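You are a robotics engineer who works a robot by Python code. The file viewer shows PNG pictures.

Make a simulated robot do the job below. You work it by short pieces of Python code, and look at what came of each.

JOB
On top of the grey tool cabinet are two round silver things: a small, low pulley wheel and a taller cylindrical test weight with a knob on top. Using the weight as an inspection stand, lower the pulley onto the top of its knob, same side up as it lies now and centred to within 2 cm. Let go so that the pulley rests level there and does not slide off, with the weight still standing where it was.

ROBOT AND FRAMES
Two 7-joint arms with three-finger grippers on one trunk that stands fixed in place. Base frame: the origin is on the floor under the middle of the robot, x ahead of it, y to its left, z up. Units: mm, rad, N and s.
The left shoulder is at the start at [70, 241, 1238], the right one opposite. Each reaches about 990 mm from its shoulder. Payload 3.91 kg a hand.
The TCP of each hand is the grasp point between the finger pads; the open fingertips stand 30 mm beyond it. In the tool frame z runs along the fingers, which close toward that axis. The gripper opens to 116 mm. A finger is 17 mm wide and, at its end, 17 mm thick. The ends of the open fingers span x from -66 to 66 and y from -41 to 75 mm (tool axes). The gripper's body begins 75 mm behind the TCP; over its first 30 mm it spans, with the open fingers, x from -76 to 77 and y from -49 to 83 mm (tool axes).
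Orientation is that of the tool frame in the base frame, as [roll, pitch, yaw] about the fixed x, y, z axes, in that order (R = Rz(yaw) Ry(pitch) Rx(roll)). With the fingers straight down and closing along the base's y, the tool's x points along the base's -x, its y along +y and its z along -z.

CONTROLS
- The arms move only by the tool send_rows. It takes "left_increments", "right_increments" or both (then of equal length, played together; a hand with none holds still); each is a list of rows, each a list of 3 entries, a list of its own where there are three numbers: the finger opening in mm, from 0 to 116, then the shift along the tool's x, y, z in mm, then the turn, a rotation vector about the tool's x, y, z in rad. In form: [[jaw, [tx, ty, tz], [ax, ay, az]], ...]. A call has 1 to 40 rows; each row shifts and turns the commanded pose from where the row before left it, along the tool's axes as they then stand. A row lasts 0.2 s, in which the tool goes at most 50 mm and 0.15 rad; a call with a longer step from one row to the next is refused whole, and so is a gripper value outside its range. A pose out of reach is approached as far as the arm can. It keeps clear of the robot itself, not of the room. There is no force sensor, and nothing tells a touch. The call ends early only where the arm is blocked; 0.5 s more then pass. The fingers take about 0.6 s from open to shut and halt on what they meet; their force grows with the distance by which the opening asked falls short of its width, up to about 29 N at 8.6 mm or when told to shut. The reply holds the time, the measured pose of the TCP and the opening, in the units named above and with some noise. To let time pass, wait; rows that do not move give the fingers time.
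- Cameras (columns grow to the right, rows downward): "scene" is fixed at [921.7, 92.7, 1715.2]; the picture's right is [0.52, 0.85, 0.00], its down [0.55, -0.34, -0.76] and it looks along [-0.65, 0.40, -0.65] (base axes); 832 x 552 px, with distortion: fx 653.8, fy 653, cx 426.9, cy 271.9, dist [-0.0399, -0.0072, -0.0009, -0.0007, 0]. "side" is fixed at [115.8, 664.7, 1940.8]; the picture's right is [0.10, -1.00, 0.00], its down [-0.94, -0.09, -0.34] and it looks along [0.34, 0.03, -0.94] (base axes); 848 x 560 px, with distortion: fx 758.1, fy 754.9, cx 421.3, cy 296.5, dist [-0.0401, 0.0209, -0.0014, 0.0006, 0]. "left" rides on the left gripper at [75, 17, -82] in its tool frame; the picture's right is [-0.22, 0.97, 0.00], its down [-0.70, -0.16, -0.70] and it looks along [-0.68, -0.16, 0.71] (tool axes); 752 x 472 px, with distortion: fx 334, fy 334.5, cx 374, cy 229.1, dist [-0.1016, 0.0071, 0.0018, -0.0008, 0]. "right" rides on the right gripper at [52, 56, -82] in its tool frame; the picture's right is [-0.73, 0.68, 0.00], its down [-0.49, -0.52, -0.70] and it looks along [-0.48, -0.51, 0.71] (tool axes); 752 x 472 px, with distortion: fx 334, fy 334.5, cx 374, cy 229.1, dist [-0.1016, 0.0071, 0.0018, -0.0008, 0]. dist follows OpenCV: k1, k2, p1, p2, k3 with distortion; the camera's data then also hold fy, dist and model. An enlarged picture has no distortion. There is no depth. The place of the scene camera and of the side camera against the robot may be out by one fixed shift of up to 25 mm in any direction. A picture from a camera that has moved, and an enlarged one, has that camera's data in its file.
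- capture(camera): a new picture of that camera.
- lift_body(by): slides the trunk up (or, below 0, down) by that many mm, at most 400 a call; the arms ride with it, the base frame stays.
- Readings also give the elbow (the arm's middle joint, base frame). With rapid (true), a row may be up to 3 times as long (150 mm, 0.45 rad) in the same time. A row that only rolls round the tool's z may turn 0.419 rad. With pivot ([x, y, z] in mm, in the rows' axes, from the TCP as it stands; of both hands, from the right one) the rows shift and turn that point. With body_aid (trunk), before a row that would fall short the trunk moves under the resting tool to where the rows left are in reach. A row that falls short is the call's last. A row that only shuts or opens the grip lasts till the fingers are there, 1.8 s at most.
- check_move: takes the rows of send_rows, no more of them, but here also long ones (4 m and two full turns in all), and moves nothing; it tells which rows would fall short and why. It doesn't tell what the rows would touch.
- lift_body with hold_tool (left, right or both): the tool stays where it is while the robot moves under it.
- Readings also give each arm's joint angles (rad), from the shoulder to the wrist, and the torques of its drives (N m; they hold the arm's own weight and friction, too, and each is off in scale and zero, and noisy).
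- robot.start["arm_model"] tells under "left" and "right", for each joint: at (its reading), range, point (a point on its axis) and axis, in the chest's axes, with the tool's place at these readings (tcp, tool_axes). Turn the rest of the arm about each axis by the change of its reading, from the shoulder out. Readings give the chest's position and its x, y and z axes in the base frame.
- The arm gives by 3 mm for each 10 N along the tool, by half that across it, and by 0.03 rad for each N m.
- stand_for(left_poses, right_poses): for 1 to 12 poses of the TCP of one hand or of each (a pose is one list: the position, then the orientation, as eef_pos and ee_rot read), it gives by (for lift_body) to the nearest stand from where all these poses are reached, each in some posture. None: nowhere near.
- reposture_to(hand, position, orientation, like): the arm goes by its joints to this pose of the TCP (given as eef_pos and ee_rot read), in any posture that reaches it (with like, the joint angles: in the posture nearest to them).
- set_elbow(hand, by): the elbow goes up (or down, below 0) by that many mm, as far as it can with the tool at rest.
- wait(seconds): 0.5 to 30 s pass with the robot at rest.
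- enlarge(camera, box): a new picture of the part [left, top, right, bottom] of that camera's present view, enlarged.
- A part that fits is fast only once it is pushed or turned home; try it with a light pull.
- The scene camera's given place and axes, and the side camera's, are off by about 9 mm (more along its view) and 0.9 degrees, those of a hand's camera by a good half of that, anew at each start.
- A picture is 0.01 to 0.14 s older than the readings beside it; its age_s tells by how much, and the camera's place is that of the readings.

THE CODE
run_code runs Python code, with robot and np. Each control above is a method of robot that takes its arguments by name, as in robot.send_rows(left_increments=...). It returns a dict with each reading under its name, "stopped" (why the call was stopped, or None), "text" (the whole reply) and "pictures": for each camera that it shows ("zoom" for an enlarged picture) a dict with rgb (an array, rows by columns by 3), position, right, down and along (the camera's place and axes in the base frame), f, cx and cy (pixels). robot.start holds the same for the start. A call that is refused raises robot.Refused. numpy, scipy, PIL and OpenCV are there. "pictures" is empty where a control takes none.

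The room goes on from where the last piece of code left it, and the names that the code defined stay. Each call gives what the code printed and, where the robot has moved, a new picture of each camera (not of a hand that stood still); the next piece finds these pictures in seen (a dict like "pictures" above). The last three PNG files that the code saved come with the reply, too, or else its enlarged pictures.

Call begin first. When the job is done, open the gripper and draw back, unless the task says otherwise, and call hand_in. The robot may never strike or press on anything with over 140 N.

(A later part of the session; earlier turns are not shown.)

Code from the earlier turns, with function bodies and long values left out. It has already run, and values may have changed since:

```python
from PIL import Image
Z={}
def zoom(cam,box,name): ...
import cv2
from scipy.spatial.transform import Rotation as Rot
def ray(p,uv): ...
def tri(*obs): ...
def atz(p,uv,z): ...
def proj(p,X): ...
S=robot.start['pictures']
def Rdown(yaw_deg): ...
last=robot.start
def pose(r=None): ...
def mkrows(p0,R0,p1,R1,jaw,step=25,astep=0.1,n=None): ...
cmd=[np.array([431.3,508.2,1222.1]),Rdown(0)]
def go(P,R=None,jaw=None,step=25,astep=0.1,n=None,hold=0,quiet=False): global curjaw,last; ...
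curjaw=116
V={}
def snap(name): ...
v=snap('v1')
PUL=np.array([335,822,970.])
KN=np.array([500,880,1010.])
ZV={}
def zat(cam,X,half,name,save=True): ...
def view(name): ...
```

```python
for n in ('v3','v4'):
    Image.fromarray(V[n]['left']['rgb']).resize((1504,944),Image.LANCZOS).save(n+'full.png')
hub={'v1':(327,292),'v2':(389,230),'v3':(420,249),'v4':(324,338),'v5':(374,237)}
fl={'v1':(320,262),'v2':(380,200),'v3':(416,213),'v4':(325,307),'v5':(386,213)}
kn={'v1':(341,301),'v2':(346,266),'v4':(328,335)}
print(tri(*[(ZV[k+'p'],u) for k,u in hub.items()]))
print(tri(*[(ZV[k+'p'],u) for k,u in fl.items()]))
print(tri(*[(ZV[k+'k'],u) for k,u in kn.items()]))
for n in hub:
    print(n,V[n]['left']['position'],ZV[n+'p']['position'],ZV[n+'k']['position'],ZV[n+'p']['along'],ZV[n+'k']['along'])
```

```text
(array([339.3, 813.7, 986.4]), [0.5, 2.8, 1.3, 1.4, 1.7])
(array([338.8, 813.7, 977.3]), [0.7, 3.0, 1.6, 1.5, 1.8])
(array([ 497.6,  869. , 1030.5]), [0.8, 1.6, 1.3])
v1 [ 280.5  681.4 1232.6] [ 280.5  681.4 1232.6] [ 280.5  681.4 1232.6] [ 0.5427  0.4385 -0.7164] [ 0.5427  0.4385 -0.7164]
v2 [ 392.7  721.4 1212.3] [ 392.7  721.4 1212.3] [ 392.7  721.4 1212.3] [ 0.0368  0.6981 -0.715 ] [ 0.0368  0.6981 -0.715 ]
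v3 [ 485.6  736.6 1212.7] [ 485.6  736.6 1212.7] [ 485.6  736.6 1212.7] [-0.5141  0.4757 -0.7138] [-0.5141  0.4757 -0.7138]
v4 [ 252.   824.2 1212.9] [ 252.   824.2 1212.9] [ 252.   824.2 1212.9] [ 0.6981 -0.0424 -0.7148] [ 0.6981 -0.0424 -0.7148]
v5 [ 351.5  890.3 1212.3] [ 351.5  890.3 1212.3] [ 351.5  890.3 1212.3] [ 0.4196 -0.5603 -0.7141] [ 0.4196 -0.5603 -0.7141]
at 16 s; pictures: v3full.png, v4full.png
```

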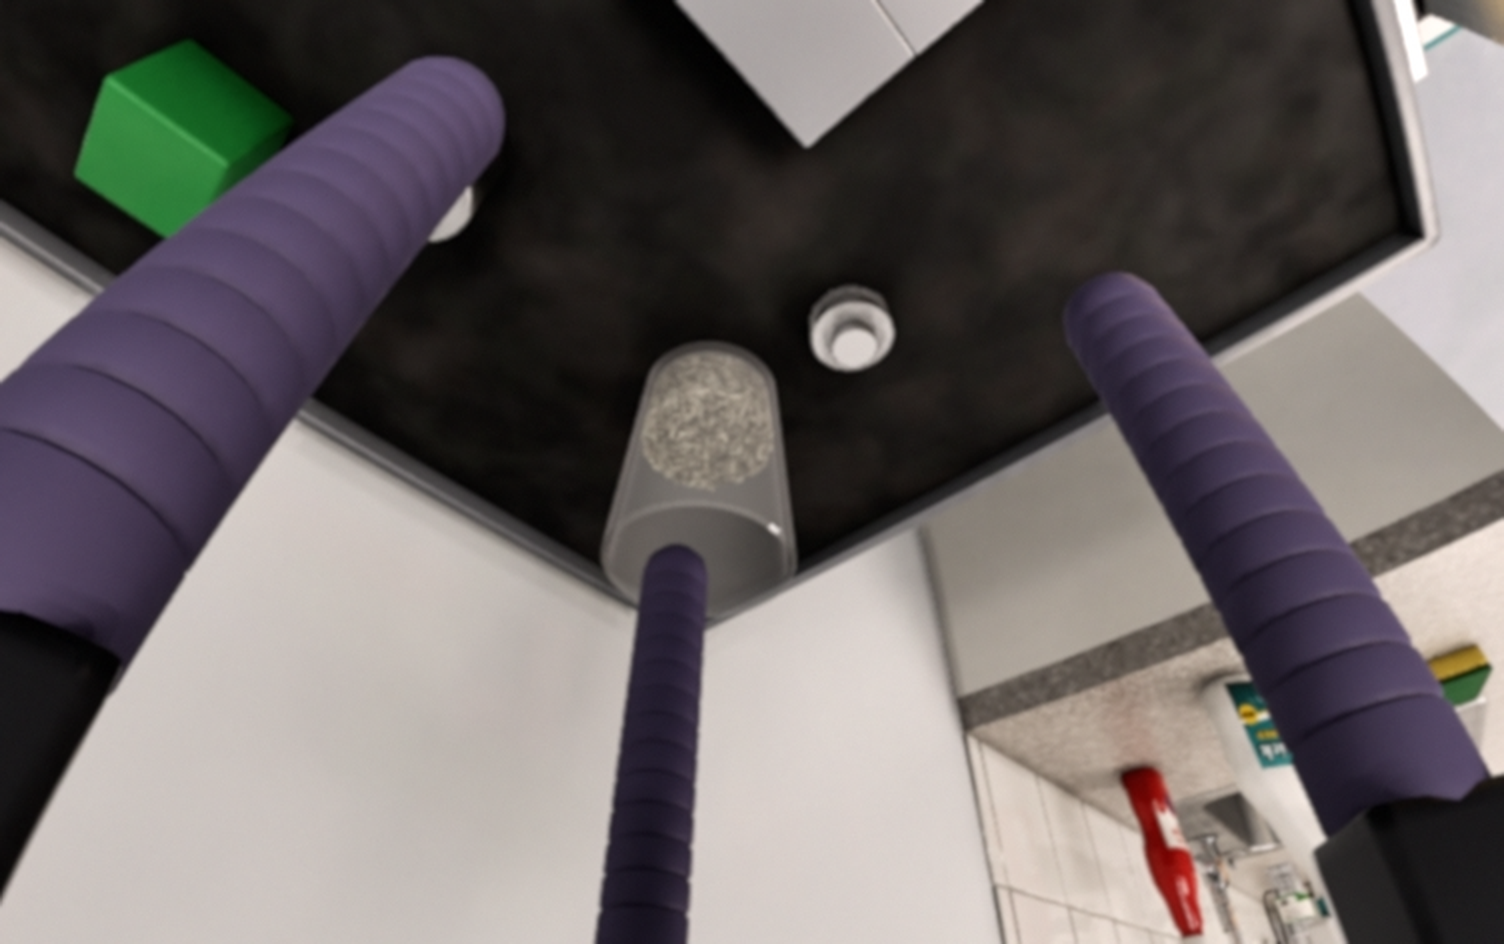

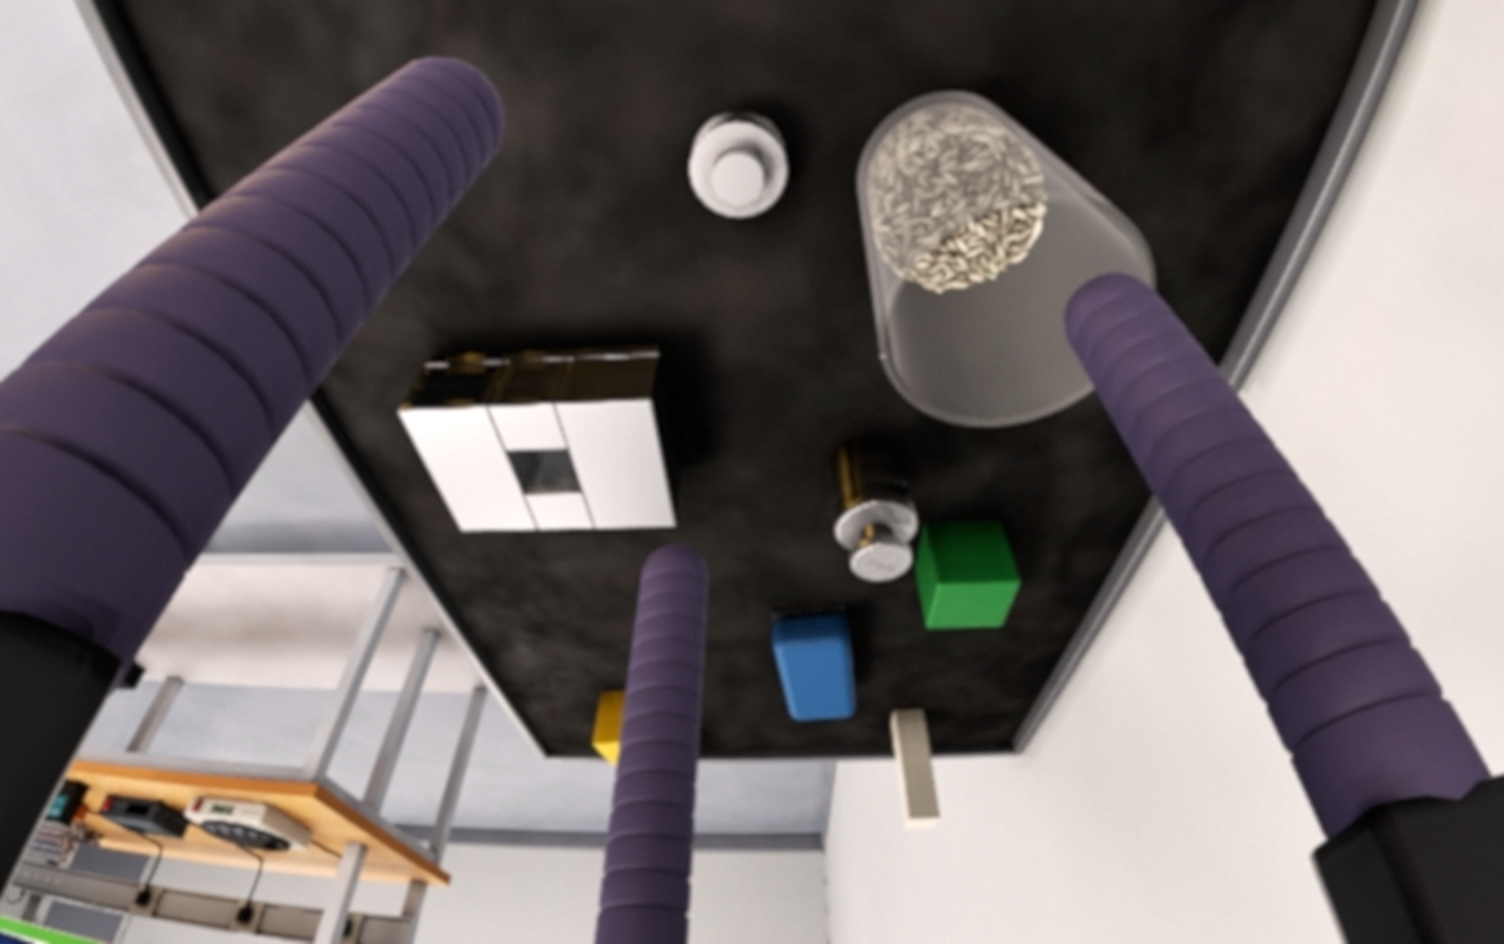

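```python
from scipy.optimize import least_squares
obs=[]
for k,u in hub.items(): obs.append(('hub',k,ZV[k+'p'],u,2))
for k,u in fl.items(): obs.append(('fl',k,ZV[k+'p'],u,2))
for k,u in kn.items(): obs.append(('kn',k,ZV[k+'k'],u,3))
cor={'A':{'v1':(354,182),'v2':(335,42),'v3':(403.3,74),'v4':(325.3,199.3),'v5':(356,162)},
'B':{'v1':(306,232),'v4':(337.7,263),'v5':(433,211),'v0':(669,73)},
'C':{'v1':(198,175),'v4':(230.3,265.3),'v5':(359,275),'v0':(556,89)},
'D':{'v1':(232,106),'v4':(199,205),'v5':(289,241)}}
V['v0']={'left':S['left']}
for c,d in cor.items():
    for k,u in d.items(): obs.append((c,k,V[k]['left'],u,0.8))
def corr(p,m,e=None):
    Rc=np.array([p['right'],p['down'],p['along']]).T
    q=dict(p); pos=p['position']+Rc@m[:3]; R2=Rc@Rot.from_rotvec(m[3:6]).as_matrix()
    if e is not None:
        pos=pos+e[:3];R2=Rot.from_rotvec(e[3:]).as_matrix()@R2
    q['position']=pos;q['right'],q['down'],q['along']=R2.T
    return q
def BA(obs,extra=None,nextra=0,x0e=[]):
    names=sorted({o[0] for o in obs});views=sorted({o[1] for o in obs})
    X0=np.array([tri(*[(o[2],o[3]) for o in obs if o[0]==n])[0] for n in names])
    def un(x): return x[:6],x[6:6+3*len(names)].reshape(-1,3),x[6+3*len(names):6+3*len(names)+6*len(views)].reshape(-1,6),x[6+3*len(names)+6*len(views):]
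    def f(x):
        m,X,E,ex=un(x);res=[m[:3]/4,m[3:]/0.008,(E[:,:3]/0.4).ravel(),(E[:,3:]/0.0015).ravel()]
        for n,k,p,u,s in obs:
            res.append((proj(corr(p,m,E[views.index(k)]),X[names.index(n)])-u)/s)
        if extra: res.append(extra(m,ex))
        return np.concatenate(res)
    s=least_squares(f,np.r_[np.zeros(6),X0.ravel(),np.zeros(6*len(views)),x0e],x_scale='jac')
    m,X,E,ex=un(s.x);sd=un(np.sqrt(np.diag(np.linalg.inv(s.jac.T@s.jac))))
    print('cost',2*s.cost,'mount',m[:3].round(1),np.degrees(m[3:]).round(2),'sd',sd[0][:3].round(1),np.degrees(sd[0][3:]).round(2))
    for n,x,d in zip(names,X,sd[1]):print(n,x.round(1),d.round(1))
    print('extra',ex.round(2))
    return m,dict(zip(names,X)),dict(zip(views,E))
M,PX,E=BA(obs)
# overlay of the nominal fingers
def toolcam(p,pose_):
    P,R=pose_;q=dict(p);q['position']=R.inv().apply(p['position']-P)
    for a in('right','down','along'):q[a]=R.inv().apply(p[a])
    return q
TC=toolcam(S['left'],pose(robot.start));print({k:v for k,v in TC.items() if k!='rgb'})
im=cv2.resize(V['v2']['left']['rgb'],None,fx=2,fy=2,interpolation=cv2.INTER_CUBIC)
for col,cam in(((255,0,0),TC),((0,255,0),corr(TC,M))):
  for a in (90,210,330):
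    c=66.5*np.array([np.cos(np.radians(a)),np.sin(np.radians(a))])
    for z,rr in ((30,3),(21.5,8.5),(0,8.5),(-20,8.5),(-40,8.5)):
        pts=np.array([proj(cam,[c[0]+rr*np.cos(t),c[1]+rr*np.sin(t),z]) for t in np.linspace(0,6.283,40)])
        cv2.polylines(im,[np.int32((pts+.5)*2)],True,col,1)
Image.fromarray(im).save('o.png')
```

```text
cost 29.853661705017906 mount [-1.6 -0.5 -0.6] [-0.18  0.2  -0.63] sd [1.1 2.9 3. ] [0.22 0.25 0.14]
A [ 421.4  773.2 1003.9] [0.4 0.4 4.2]
B [ 499.7  773.5 1004.5] [0.9 0.7 4.2]
C [ 502.1  664.1 1003.1] [0.8 0.8 4.2]
D [ 423.9  662.9 1002.1] [0.9 0.9 4.2]
fl [339.2 812.6 977.2] [0.4 0.4 4.2]
hub [339.7 812.6 986.3] [0.4 0.3 4.2]
kn [ 499.5  870.5 1029.4] [1.  0.8 4.2]
extra []
{'position': array([ 74.46270594,  17.05519141, -81.66441005]), 'right': array([-2.21472439e-01,  9.75177235e-01,  6.99414841e-04]), 'down': array([-0.69751215, -0.15797976, -0.69889659]), 'along': array([-0.68138894, -0.15535601,  0.7152898 ]), 'f': 334.0, 'cx': 374.0, 'cy': 229.1, 'fy': 334.5, 'dist': array([-0.1016,  0.0071,  0.0018, -0.0008,  0.    ]), 'model': 'radial', 'age_s': 0.103}
at 16 s; pictures: o.png
```

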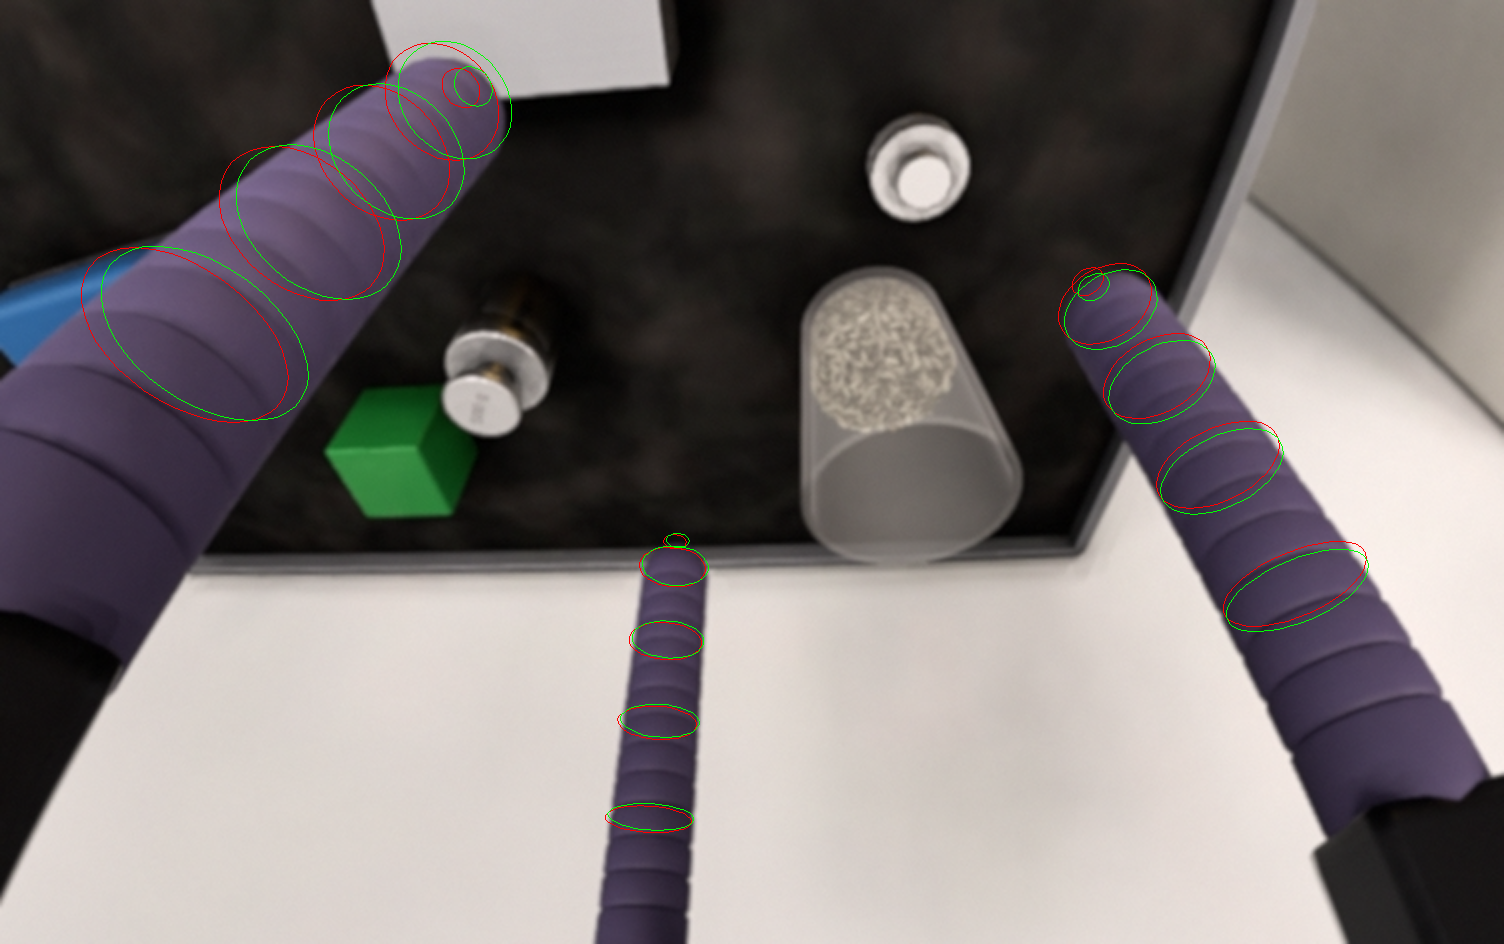

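```python
# camera in the tool frame, averaged over views
tcs=[toolcam(V[k]['left'],V[k]['pose']) for k in hub]+[TC]
for t in tcs:print(t['position'].round(2),t['along'].round(4),t['right'].round(4))
TC=dict(TC)
Rm=Rot.from_matrix([np.array([t['right'],t['down'],t['along']]).T for t in tcs]).mean().as_matrix()
TC['right'],TC['down'],TC['along']=Rm.T;TC['position']=np.mean([t['position'] for t in tcs],0)
ims=np.mean([V[k]['left']['rgb'].astype(float) for k in ('v1','v2','v3','v4','v5')],0)
a=V['v3']['left']['rgb'].astype(float);b=V['v4']['left']['rgb'].astype(float);c=V['v2']['left']['rgb'].astype(float)
av=(a+b+c)/3
sc=cv2.GaussianBlur(av[...,2]-av[...,1],(0,0),0.7)
import matplotlib;matplotlib.use('Agg')
Image.fromarray(np.uint8(np.clip(sc*8+40,0,255))).resize((1504,944)).save('o.png')
```

```text
[ 74.21  17.48 -81.83] [-0.683  -0.1545  0.7139] [-2.209e-01  9.753e-01 -3.000e-04]
[ 75.98  17.97 -82.55] [-0.6815 -0.1575  0.7146] [-0.2233  0.9748  0.0017]
[ 74.27  17.8  -81.63] [-0.682  -0.1583  0.7141] [-2.253e-01  9.743e-01  8.000e-04]
[ 76.08  16.13 -83.21] [-0.6822 -0.1577  0.714 ] [-2.250e-01  9.744e-01  4.000e-04]
[ 74.55  16.25 -83.37] [-0.6809 -0.1552  0.7157] [-0.2236  0.9747 -0.0015]
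[ 74.46  17.06 -81.66] [-0.6814 -0.1554  0.7153] [-2.215e-01  9.752e-01  7.000e-04]
Traceback (most recent call last):
  File "code9", line 12, in <module>
    import matplotlib;matplotlib.use('Agg')
    ^^^^^^^^^^^^^^^^^
ModuleNotFoundError: No module named 'matplotlib'
at 16 s; pictures: none, as the robot has not moved
```

```python
TC['position']=np.array([75,17,-82.])
z1=robot.enlarge(camera='left',box=[160,10,286,90])['pictures']['zoom']
z2=robot.enlarge(camera='left',box=[275,250,401,330])['pictures']['zoom']
z3=robot.enlarge(camera='left',box=[500,120,626,200])['pictures']['zoom']
mask=np.uint8(sc>7)
n,lab,st,_=cv2.connectedComponentsWithStats(mask)
im=cv2.resize(np.uint8(av),None,fx=2,fy=2,interpolation=cv2.INTER_CUBIC)
sc2=cv2.resize(sc,None,fx=2,fy=2,interpolation=cv2.INTER_CUBIC)
cs,_=cv2.findContours(np.uint8(sc2>8),cv2.RETR_EXTERNAL,cv2.CHAIN_APPROX_NONE)
cs=[c for c in cs if len(c)>300]
cv2.drawContours(im,cs,-1,(0,255,0),1)
Image.fromarray(im).save('o.png')
Image.fromarray(np.hstack([z['rgb'][:470] for z in(z1,z2,z3)])).save('o2.png')
```

```text
at 16 s; pictures: o.png
```

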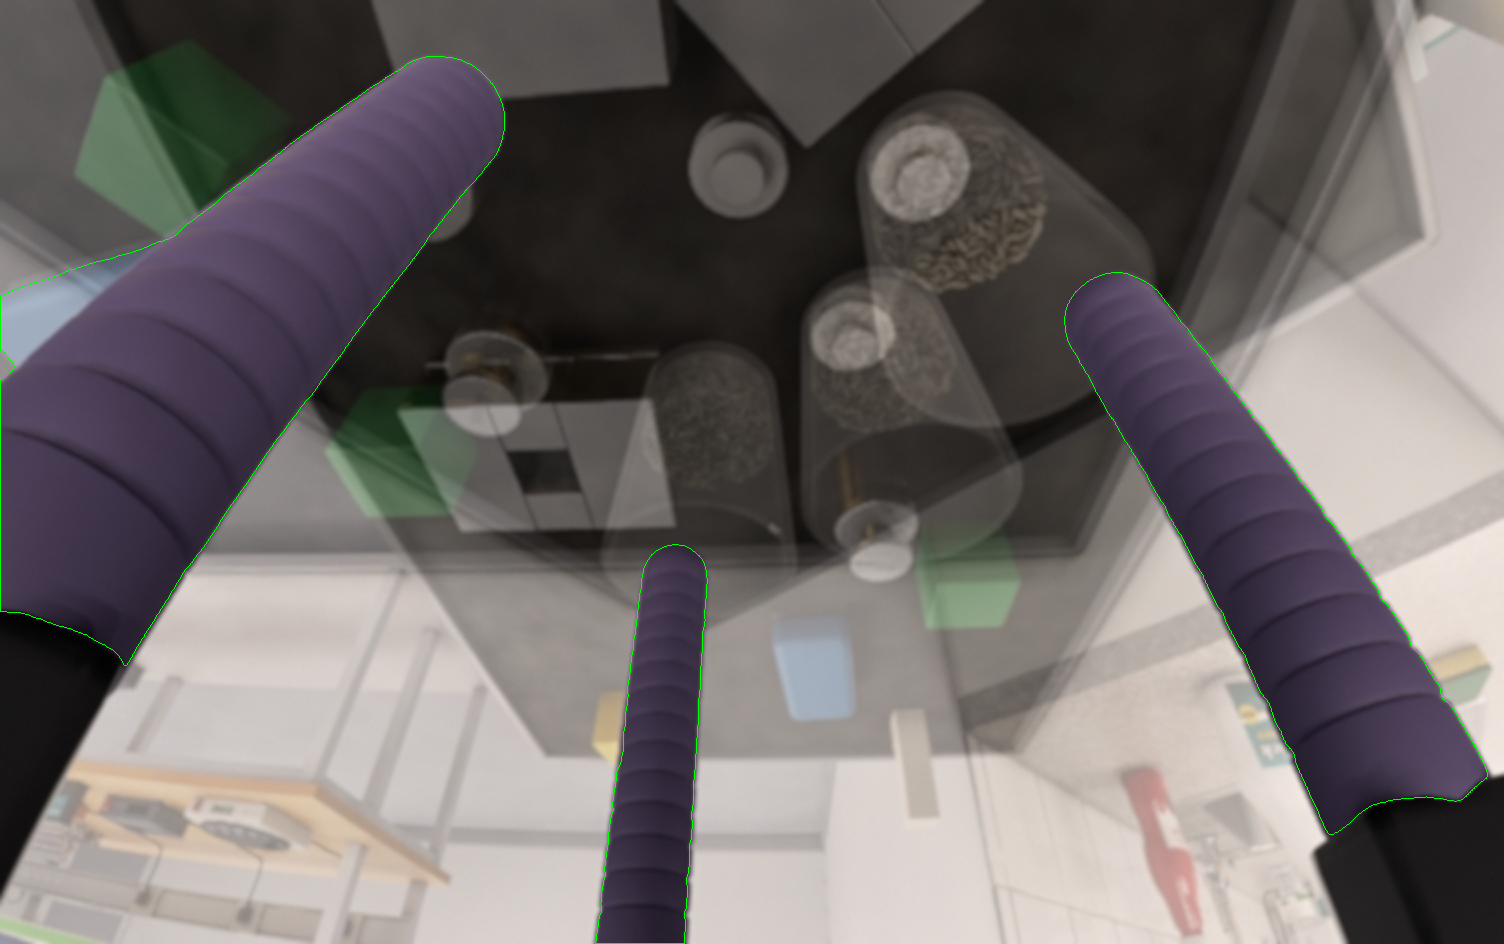

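```python
FP=[]
for c in cs:
    c=c[:,0,:].astype(float);mx=c[:,0].mean()
    if mx<520: a=330;c=c[(c[:,0]>200)&(c[:,1]<520)]
    elif mx<800: a=210;c=c[c[:,1]<930]
    else: a=90;c=c[c[:,1]<740]
    c=c[::12];uv=(c+.5)/2-.5
    K=np.array([[334,0,374],[0,334.5,229.1],[0,0,1.]])
    xy=cv2.undistortPointsIter(uv[:,None,:],K,np.array(TC['dist']),None,None,(3,100,1e-9))[:,0]
    FP.append((a,np.c_[xy,np.ones(len(xy))]))
def fingres(m,ex,raw=False):
    cam=corr(TC,m);Rc=np.array([cam['right'],cam['down'],cam['along']]).T;o=cam['position'];out=[]
    Rr,r,zt=ex
    for a,d in FP:
        d=d@Rc.T;d=d/np.linalg.norm(d,axis=1)[:,None]
        c=np.array([Rr*np.cos(np.radians(a)),Rr*np.sin(np.radians(a)),0])
        w=o-c;dz=d[:,2]
        # closest point on the finger axis
        s=(w[2]-dz*(d@w))/(1-dz**2);s=np.minimum(s,zt)
        Q=c+s[:,None]*np.array([0,0,1.])
        out.append(np.linalg.norm(np.cross(Q-o,d),axis=1)-r)
    out=np.concatenate(out)
    if raw:return out
    return np.r_[out/0.4,(Rr-66.6)/0.3,(r-8.5)/0.3,(zt-21.5)/0.5]
M,PX,E=BA(obs,fingres,3,[66.5,8.5,21.5])
print(fingres(M,[66.6,8.5,21.5],True).round(1))
```

```text
cost 102.37923915731804 mount [-0.7 -2.8  1. ] [-0.22  0.03 -0.45] sd [0.2 0.4 0.6] [0.08 0.07 0.05]
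A [ 421.3  773.1 1000.8] [0.4 0.4 1. ]
B [ 499.8  773.2 1001.5] [0.8 0.5 1.1]
C [ 501.5  663.7 1000.3] [0.8 0.6 1.1]
D [423.3 662.6 999.1] [0.8 0.7 1.3]
fl [339.1 813.  974. ] [0.3 0.3 0.9]
hub [339.5 813.  983.1] [0.3 0.3 0.9]
kn [ 500.   870.4 1026.4] [0.9 0.7 1.1]
extra [66.51  8.21 21.46]
[-0.4 -0.4 -0.3 -0.2 -0.1 -0.  -0.2 -0.4 -0.3 -0.2 -0.3 -0.3 -0.4 -0.3
 -0.7 -0.6 -0.9 -0.8 -1.1 -1.  -0.3 -0.4 -0.4 -0.7 -0.4 -0.3 -0.4 -0.5
 -0.4 -0.5 -0.4 -0.6 -0.6 -0.5 -0.9 -0.7 -0.6 -0.9 -0.7 -0.6 -0.8 -0.5
 -0.4 -0.6 -0.5 -0.6 -0.6 -0.5 -0.4 -0.6 -0.5 -0.5 -0.6 -0.5 -0.5 -0.6
 -0.6 -0.5 -0.4 -0.4 -0.3 -0.2 -0.1 -0.4 -0.4 -0.5 -0.4  0.  -0.  -0.1
  0.  -0.  -0.1 -0.2  0.   0.1  0.1 -0.   0.1  0.2  0.2 -0.   0.1 -0.1
 -0.1 -0.1 -0.2 -0.2 -0.4 -0.2 -0.3 -0.3 -0.3 -0.3 -0.3 -0.3 -0.2 -0.4
 -0.3 -0.3 -0.4 -0.4 -0.3 -0.2 -0.4 -0.4 -0.2 -0.2 -0.3 -0.3 -0.3 -0.7
 -0.3 -0.3 -0.3 -0.4 -0.4 -0.3 -0.3 -0.3 -0.4 -0.3 -0.3 -0.4 -0.2 -0.3
 -0.4 -0.4 -0.3 -0.3 -0.3 -0.3 -0.3 -0.3 -0.2 -0.4 -0.3 -0.3 -0.2 -0.2
 -0.  -0.1 -0.1 -0.   0.1  0.1  0.1 -0.1 -0.2 -0.  -0.4 -0.3 -0.2 -0.2
 -0.2 -0.1 -0.2 -0.2 -0.2 -0.2 -0.2 -0.2 -0.3 -0.3 -0.3 -0.4 -0.3 -0.3
 -0.5 -0.5 -0.1 -0.1 -0.1 -0.1 -0.1 -0.2 -0.1 -0.1 -0.1 -0.1  0.   0.1
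  0.   0.1  0.   0.   0.   0.  -0.   0.   0.   0.1  0.  -0.1 -0.  -0.1
 -0.1 -0.1  0.1  0.   0.2 -0.1 -0.2 -0.3 -0.3 -0.4 -0.4 -0.5 -0.5 -0.5
 -0.6 -0.5]
at 16 s; pictures: none, as the robot has not moved
```

```python
def C(k,p):return corr(p,M,E.get(k))
def fitcirc(data,x0,fixed={}):
    def f(x):
        x=x.copy()
        for i,v in fixed.items():x[i]=v
        return np.array([np.linalg.norm(atz(p,u,x[2])[:2]-x[:2])-x[3] for p,us in data for u in us])
    s=least_squares(f,np.array(x0,float));x=s.x
    for i,v in fixed.items():x[i]=v
    print(x.round(2),'rms',np.sqrt(np.mean(s.fun**2)).round(2));return x
h=lambda L:[((a+.5)/2-.5,(b+.5)/2-.5) for a,b in L]
print('glass rim')
G=fitcirc([(C('v2',V['v2']['left']),h([(802,500),(890,564),(1022,478),(930,419),(835,549),(985,532)])),
 (C('v3',V['v3']['left']),h([(601,558),(700,502),(798,565),(635,602),(760,603)])),
 (C('v4',V['v4']['left']),h([(880,355),(985,426),(1080,400),(1155,280),(915,408)])),
 (C('v1',V['v1']['left']),[(479,258),(505,278),(540,270),(530,216)])],[345,890,1060,35])
print('flange top')
F=fitcirc([(C('v1',ZV['v1p']),[(203,280),(437,245),(300,369),(340,156)]),(C('v2',ZV['v2p']),[(246,230),(512,170),(360,334),(400,67)]),(C('v3',ZV['v3p']),[(297,220),(534,205),(410,312),(420,114)]),(C('v4',ZV['v4p']),[(191,305),(460,305),(330,445),(325,170)])],[339,813,974,17])
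print('lower flange, top edge')
fitcirc([(C('v1',ZV['v1p']),[(194,240),(330,121),(250,146)]),(C('v2',ZV['v2p']),[(235,190),(380,33),(290,70)]),(C('v3',ZV['v3p']),[(292,180),(420,69),(500,101),(330,101)]),(C('v4',ZV['v4p']),[(325,139),(240,175)])],[339,813,960,17],{0:F[0],1:F[1],3:F[3]})
print('hub')
fitcirc([(C('v1',ZV['v1p']),[(265,300),(390,283),(320,349),(335,235)]),(C('v3',ZV['v3p']),[(357,252),(484,246),(418,301),(422,197)]),(C('v4',ZV['v4p']),[(252,338),(397,338),(324,410),(324,265)])],[339,813,983,9])
def circ(im,p,c,z,r,col=(0,255,0)):
    pts=np.array([proj(p,[c[0]+r*np.cos(t),c[1]+r*np.sin(t),z]) for t in np.linspace(0,2*np.pi,60)])
    cv2.polylines(im,[np.int32(pts*16)],True,col,1,cv2.LINE_AA,4)
print('block bottom edge z')
for z in (956,958,960,962):print(z,(proj(C('v4',V['v4']['left']),[421.3,773.1,z])+.5)*2,(proj(C('v5',V['v5']['left']),[421.3,773.1,z])))
zat('scene',[335.6,828.6,962],28,'pz')
```

```text
glass rim
[ 349.98  887.4  1061.22   35.88] rms 1.11
flange top
[339.51 813.06 975.41  16.97] rms 0.12
lower flange, top edge
[339.51 813.06 963.5   16.97] rms 0.19
hub
[339.55 813.03 983.32   8.91] rms 0.14
block bottom edge z
956 [663.30059563 338.13156315] [358.81013333 131.80378367]
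958 [662.83934948 340.63749751] [358.7069371  132.97075293]
960 [662.37384251 343.16833103] [358.60265603 134.15065367]
962 [661.90401982 345.72441248] [358.49727378 135.34369177]
at 16 s; pictures: pz.png
```

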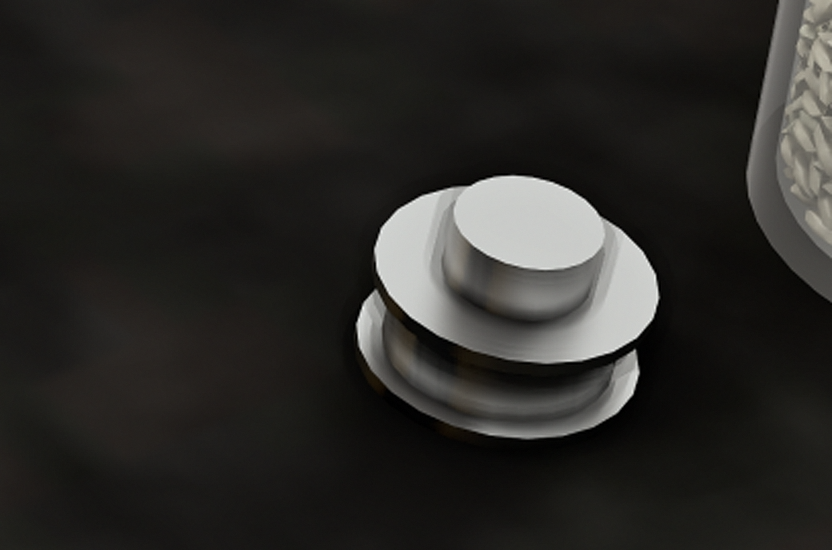

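```python
az=np.radians(55.6);dirh=np.array([np.cos(az),np.sin(az),0])
def Rt(yaw,tilt): # finger ends lean away from the shoulder
    return Rot.from_rotvec(np.radians(tilt)*np.cross(dirh,[0,0,1.]))*Rdown(yaw)
RG=Rt(52,3.5);print(RG.apply([0,0,1]))
def tcp(Gp,R=None):return np.array(Gp,float)-(R or RG).apply([0,0,21.5])
for z in (1036,1060,1080):
    for ex in (0,8,14):
        P=tcp(np.array([500,870.4,z])+ex*dirh)
        print(z,ex,robot.check_move(left_increments=mkrows(cmd[0],cmd[1],P,RG,56,n=15))['text'][:110])
go((340,800,1135),RG,jaw=56)
go(tcp((339.5,813,1090)),RG,hold=2)
```

```text
[ 0.03449041  0.05037197 -0.9981348 ]
1036 0 every row is in reach
1036 8 every row is in reach
1036 14 every row is in reach
1060 0 every row is in reach
1060 8 every row is in reach
1060 14 every row is in reach
1080 0 every row is in reach
1080 8 every row is in reach
1080 14 every row is in reach
t 19.6 pos [ 338.9  798.  1134.6] err [-1.1 -2.  -0.4] rot err [-0.35  0.11  0.17] gap 55.6 stopped None elbow [255.2, 428.1, 1501.1] q [2.564, 0.443, -1.208, 1.435, 0.822, -1.274, -0.159] chest [3.6, 2.2, 1236.2]
t 20.6 pos [ 337.4  809.1 1113.2] err [-1.4 -2.8  1.7] rot err [-0.35  0.11  0.12] gap 55.6 stopped None elbow [256.8, 439.8, 1488.3] q [2.539, 0.49, -1.19, 1.41, 0.815, -1.239, -0.18] chest [3.8, 1.8, 1236.3]
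at 21 s; pictures: scene, left, side
```

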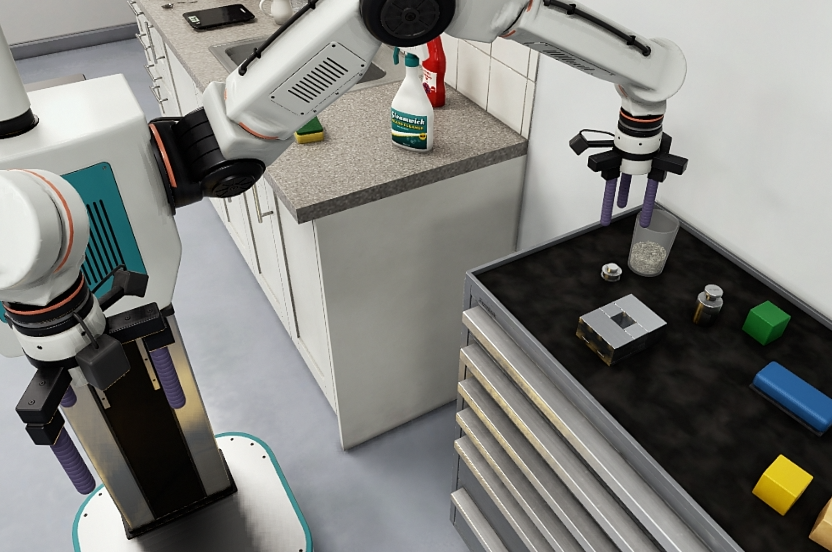

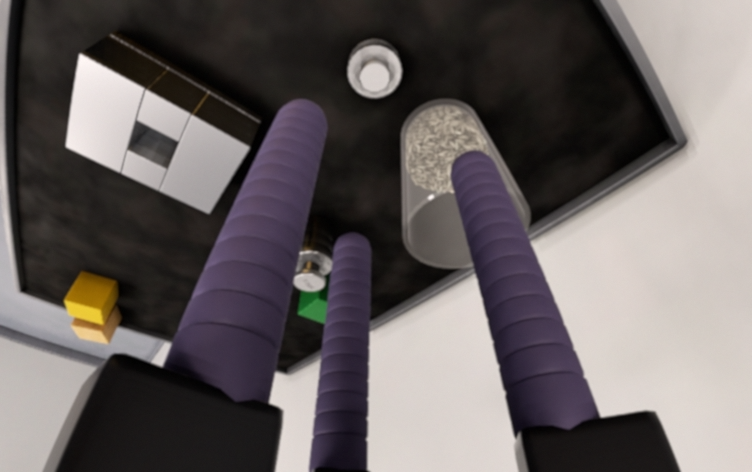

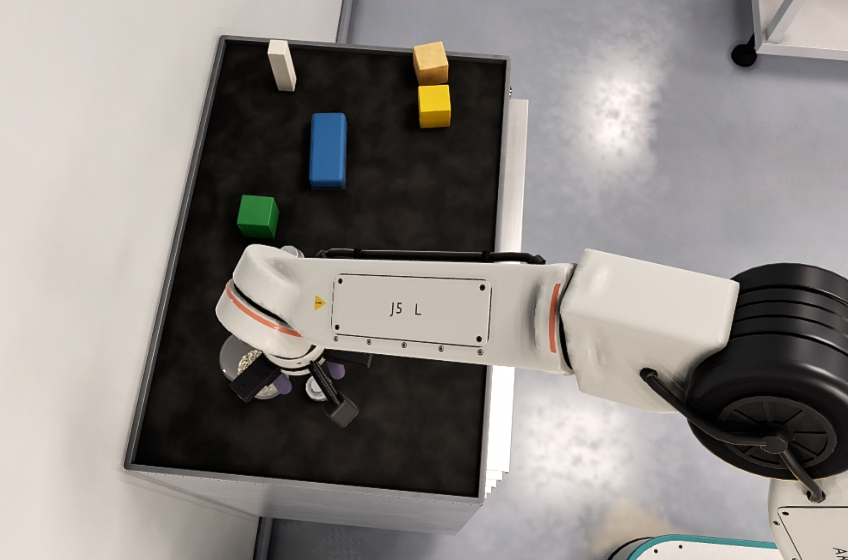

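```python
def avgpose(n=4):
    global last
    Ps=[];Rs=[]
    for i in range(n):
        r=robot.wait(seconds=0.5);last=r;p,R=pose(r);Ps.append(p);Rs.append(R.as_quat())
    P=np.mean(Ps,0);R=Rot.from_quat(Rs).mean()
    print('avg TCP',P.round(1),'G',(P+R.apply([0,0,21.5])).round(1),'z axis',R.apply([0,0,1]).round(4),'gap',r['left_finger_gap'],'sd',np.std(Ps,0).round(1))
    return P,R
TCM=corr(TC,M)
def tz(X,half,name):
    # enlarged hand picture round tool-frame point X; camera given in the tool frame
    u,v=proj(TCM,X);hw=half;hh=half*472/752
    u=min(max(u,hw),752-hw);v=min(max(v,hh),472-hh)
    z=robot.enlarge(camera='left',box=[int(u-hw),int(v-hh),int(u+hw),int(v+hh)])['pictures']['zoom']
    q={k:TCM[k] for k in('position','right','down','along')};q.update(f=z['f'],cx=z['cx'],cy=z['cy'],rgb=z['rgb'])
    ZV[name]=q;return q
def tobase(q,P,R):
    o=dict(q);o['position']=P+R.apply(q['position'])
    for a in('right','down','along'):o[a]=R.apply(q[a])
    return o
off=np.array([1.0,2.0,0])
go(tcp((339.5,813,1018))+off,RG,step=15,hold=2)
P,R=avgpose()
q=tobase(tz(R.inv().apply(np.array([339.5,813,975])-P),63,'h1'),P,R)
im=q['rgb'].copy()
for z,r_ in((983.3,9),(975.3,17),(963.4,17)):circ(im,q,(339.5,813),z,r_)
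Image.fromarray(im).save('o.png')
zat('scene',[340,850,1030],80,'sz')
```

```text
t 22.2 pos [ 339.2  810.7 1039.3] err [-0.6 -3.2 -0.2] rot err [ 0.03  0.03 -0.05] gap 55.6 stopped None elbow [268.5, 463.4, 1458.9] q [2.456, 0.562, -1.121, 1.44, 0.822, -1.084, -0.269] chest [3.2, 2.6, 1237.0]
avg TCP [ 339.2  811.  1039. ] G [ 339.9  812.1 1017.5] z axis [ 0.034   0.0508 -0.9981] gap 55.6 sd [0. 0. 0.]
at 24 s; pictures: scene, left, side, o.png, sz.png
```

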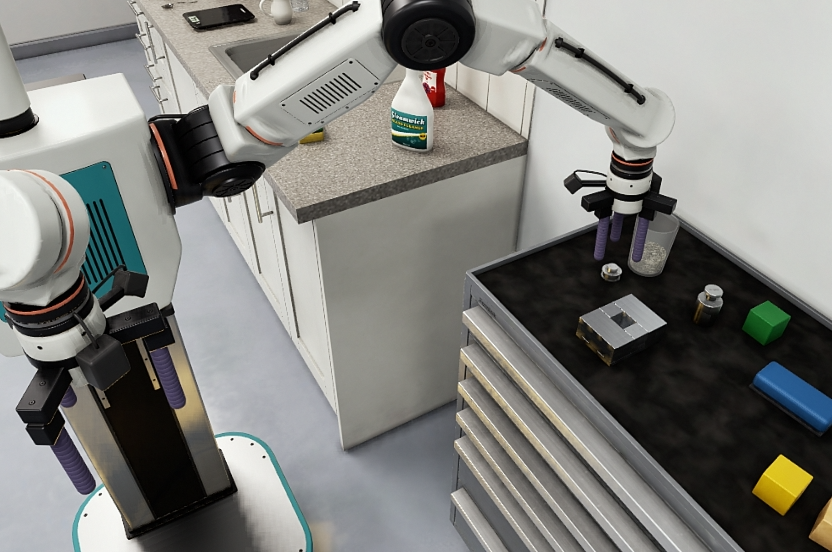

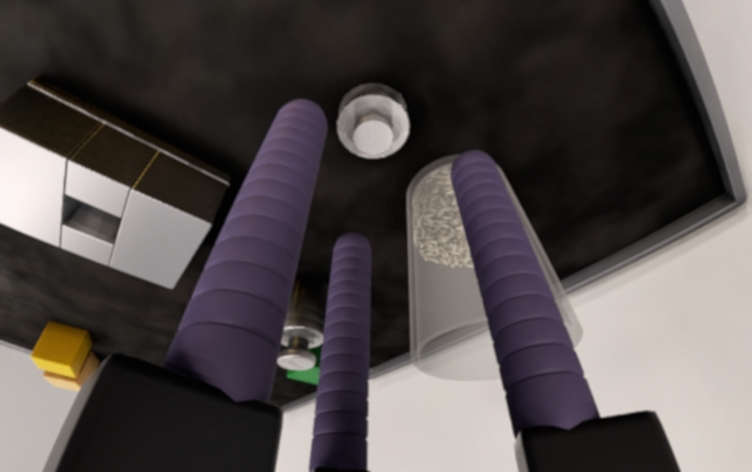

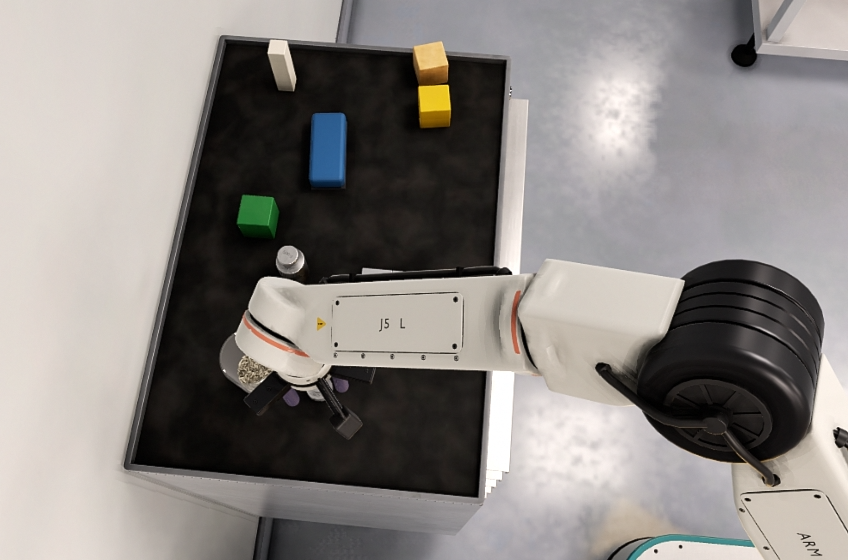

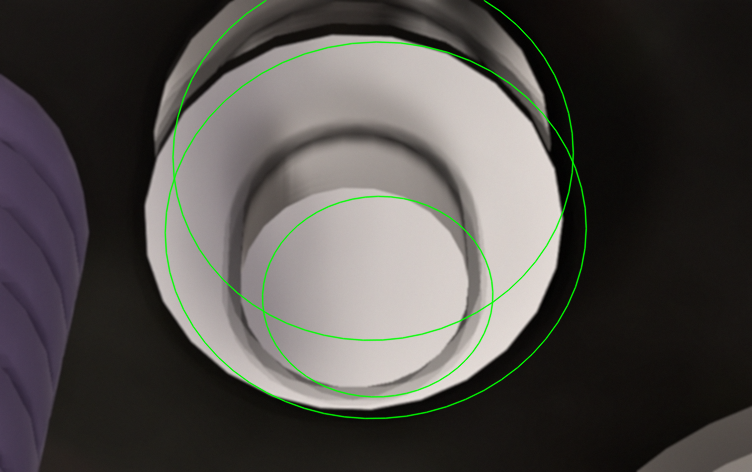

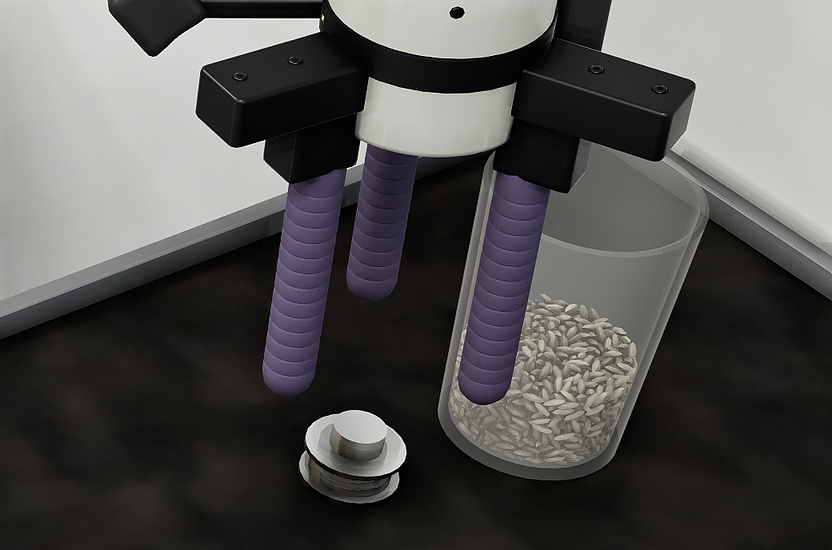

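```python
def fitp(q,R,flp,hubp,x0):
    # pulley flange-top centre relative to the TCP, in base axes, for a level pulley
    qq=tobase(q,np.zeros(3),R)
    def f(x):
        return np.array([np.linalg.norm(atz(qq,u,x[2])[:2]-x[:2])-17 for u in flp]+[np.linalg.norm(atz(qq,u,x[2]+8)[:2]-x[:2])-8.95 for u in hubp])
    s=least_squares(f,np.array(x0,float));print('rel TCP',s.x.round(1),'rel G',(s.x-R.apply([0,0,21.5])).round(1),'rms',np.sqrt(np.mean(s.fun**2)).round(2));return s.x
fitp(ZV['h1'],R,[(145,212),(562,215),(355,35),(360,409)],[(241,287),(468,287),(355,188),(354,386)],[0,0,-60])
go(tcp((339.5,813,985))+off,RG,step=8,hold=2)
P,R=avgpose(1)
q=tobase(tz(R.inv().apply(np.array([339.5,813,975])-P),80,'h2'),P,R)
im=q['rgb'].copy()
Image.fromarray(im).save('o.png')
zat('scene',[340,850,1020],80,'sz')
```

```text
rel TCP [  1.7   0.9 -65.5] rel G [  1.   -0.2 -44.1] rms 0.02
t 25.8 pos [ 338.8  813.1 1007.5] err [-1.  -0.8  1. ] rot err [ 0.03  0.03 -0.05] gap 55.6 stopped None elbow [275.1, 471.6, 1445.9] q [2.409, 0.595, -1.087, 1.442, 0.836, -1.028, -0.305] chest [3.9, 3.0, 1238.2]
avg TCP [ 338.9  813.2 1007.4] G [339.6 814.3 985.9] z axis [ 0.034   0.0508 -0.9981] gap 55.6 sd [0. 0. 0.]
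at 26 s; pictures: scene, left, side, o.png, sz.png
```

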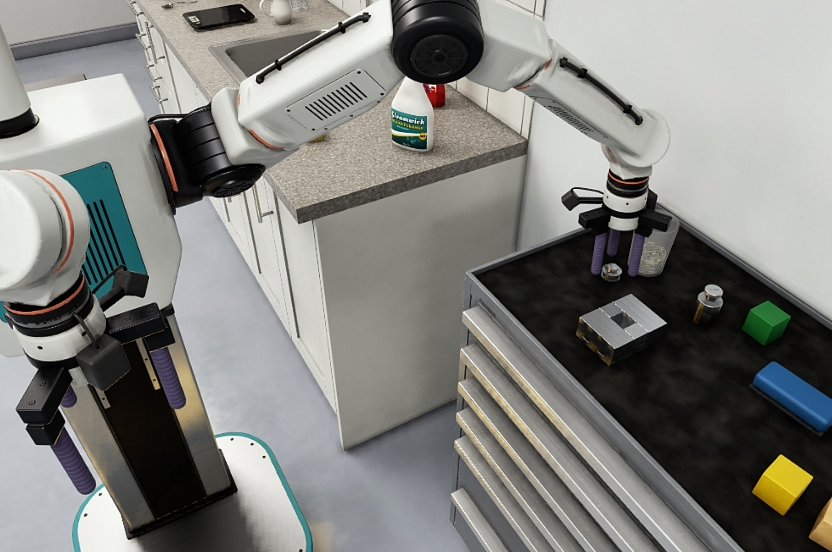

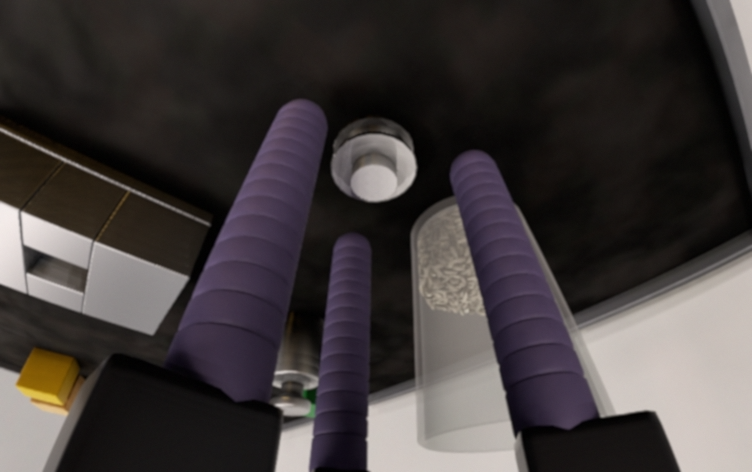

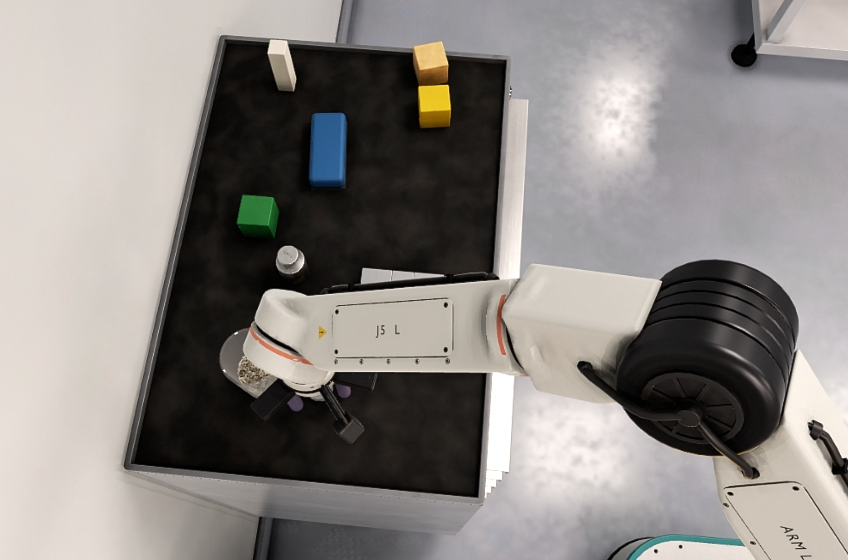

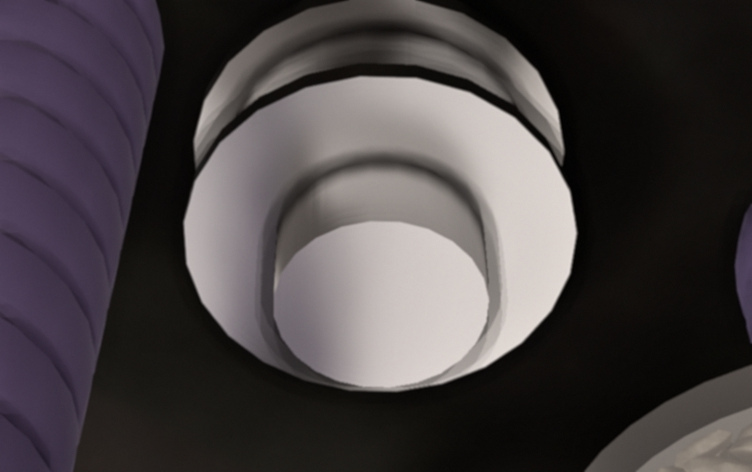

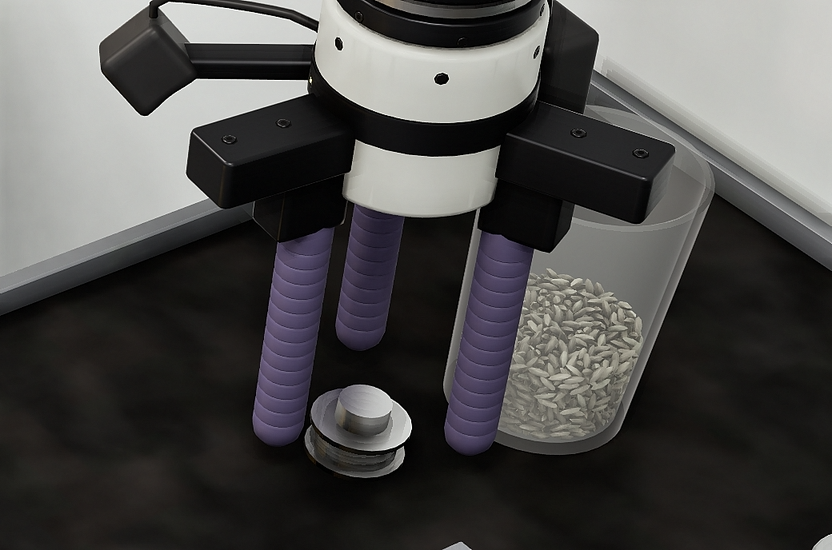

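```python
x=fitp(ZV['h2'],R,[(184,228),(577,230),(385,76),(385,391)],[(274,303),(488,303),(382,221),(382,387)],[0,0,-30])
print(cmd[0]+RG.apply([0,0,21.5]))
```

```text
rel TCP [  1.2   0.4 -32.5] rel G [  0.5  -0.7 -11.1] rms 0.03
[340.5 815.  985. ]
at 26 s; pictures: none, as the robot has not moved
```

```python
go(cmd[0]+[0.4,-0.6,-13],RG,step=4,hold=2)
tz([0,0,19],80,'h3');Image.fromarray(ZV['h3']['rgb']).save('o1.png')
Ppick=cmd[0].copy()
def grip(js):
    global last,curjaw
    r=robot.send_rows(left_increments=[[float(j),[0,0,0],[0,0,0]] for j in js]);last=r;curjaw=js[-1]
    print('gap',r['left_finger_gap'],'pos',r['left_eef_pos'],r['stopped'])
grip([46,40,36,32,28,28,28])
tz([0,0,19],80,'h4');Image.fromarray(ZV['h4']['rgb']).save('o2.png')
zat('scene',[335.6,828.6,975],40,'sz')
```

```text
t 27.6 pos [338.2 812.2 994.9] err [-2.  -1.1  1.4] rot err [ 0.03  0.03 -0.05] gap 55.6 stopped None elbow [277.7, 474.7, 1438.9] q [2.395, 0.607, -1.07, 1.443, 0.833, -1.002, -0.319] chest [3.9, 3.1, 1238.2]
gap 32.5 pos [338.7, 812.0, 995.3] None
at 30 s; pictures: scene, left, side, o1.png, o2.png, sz.png
```

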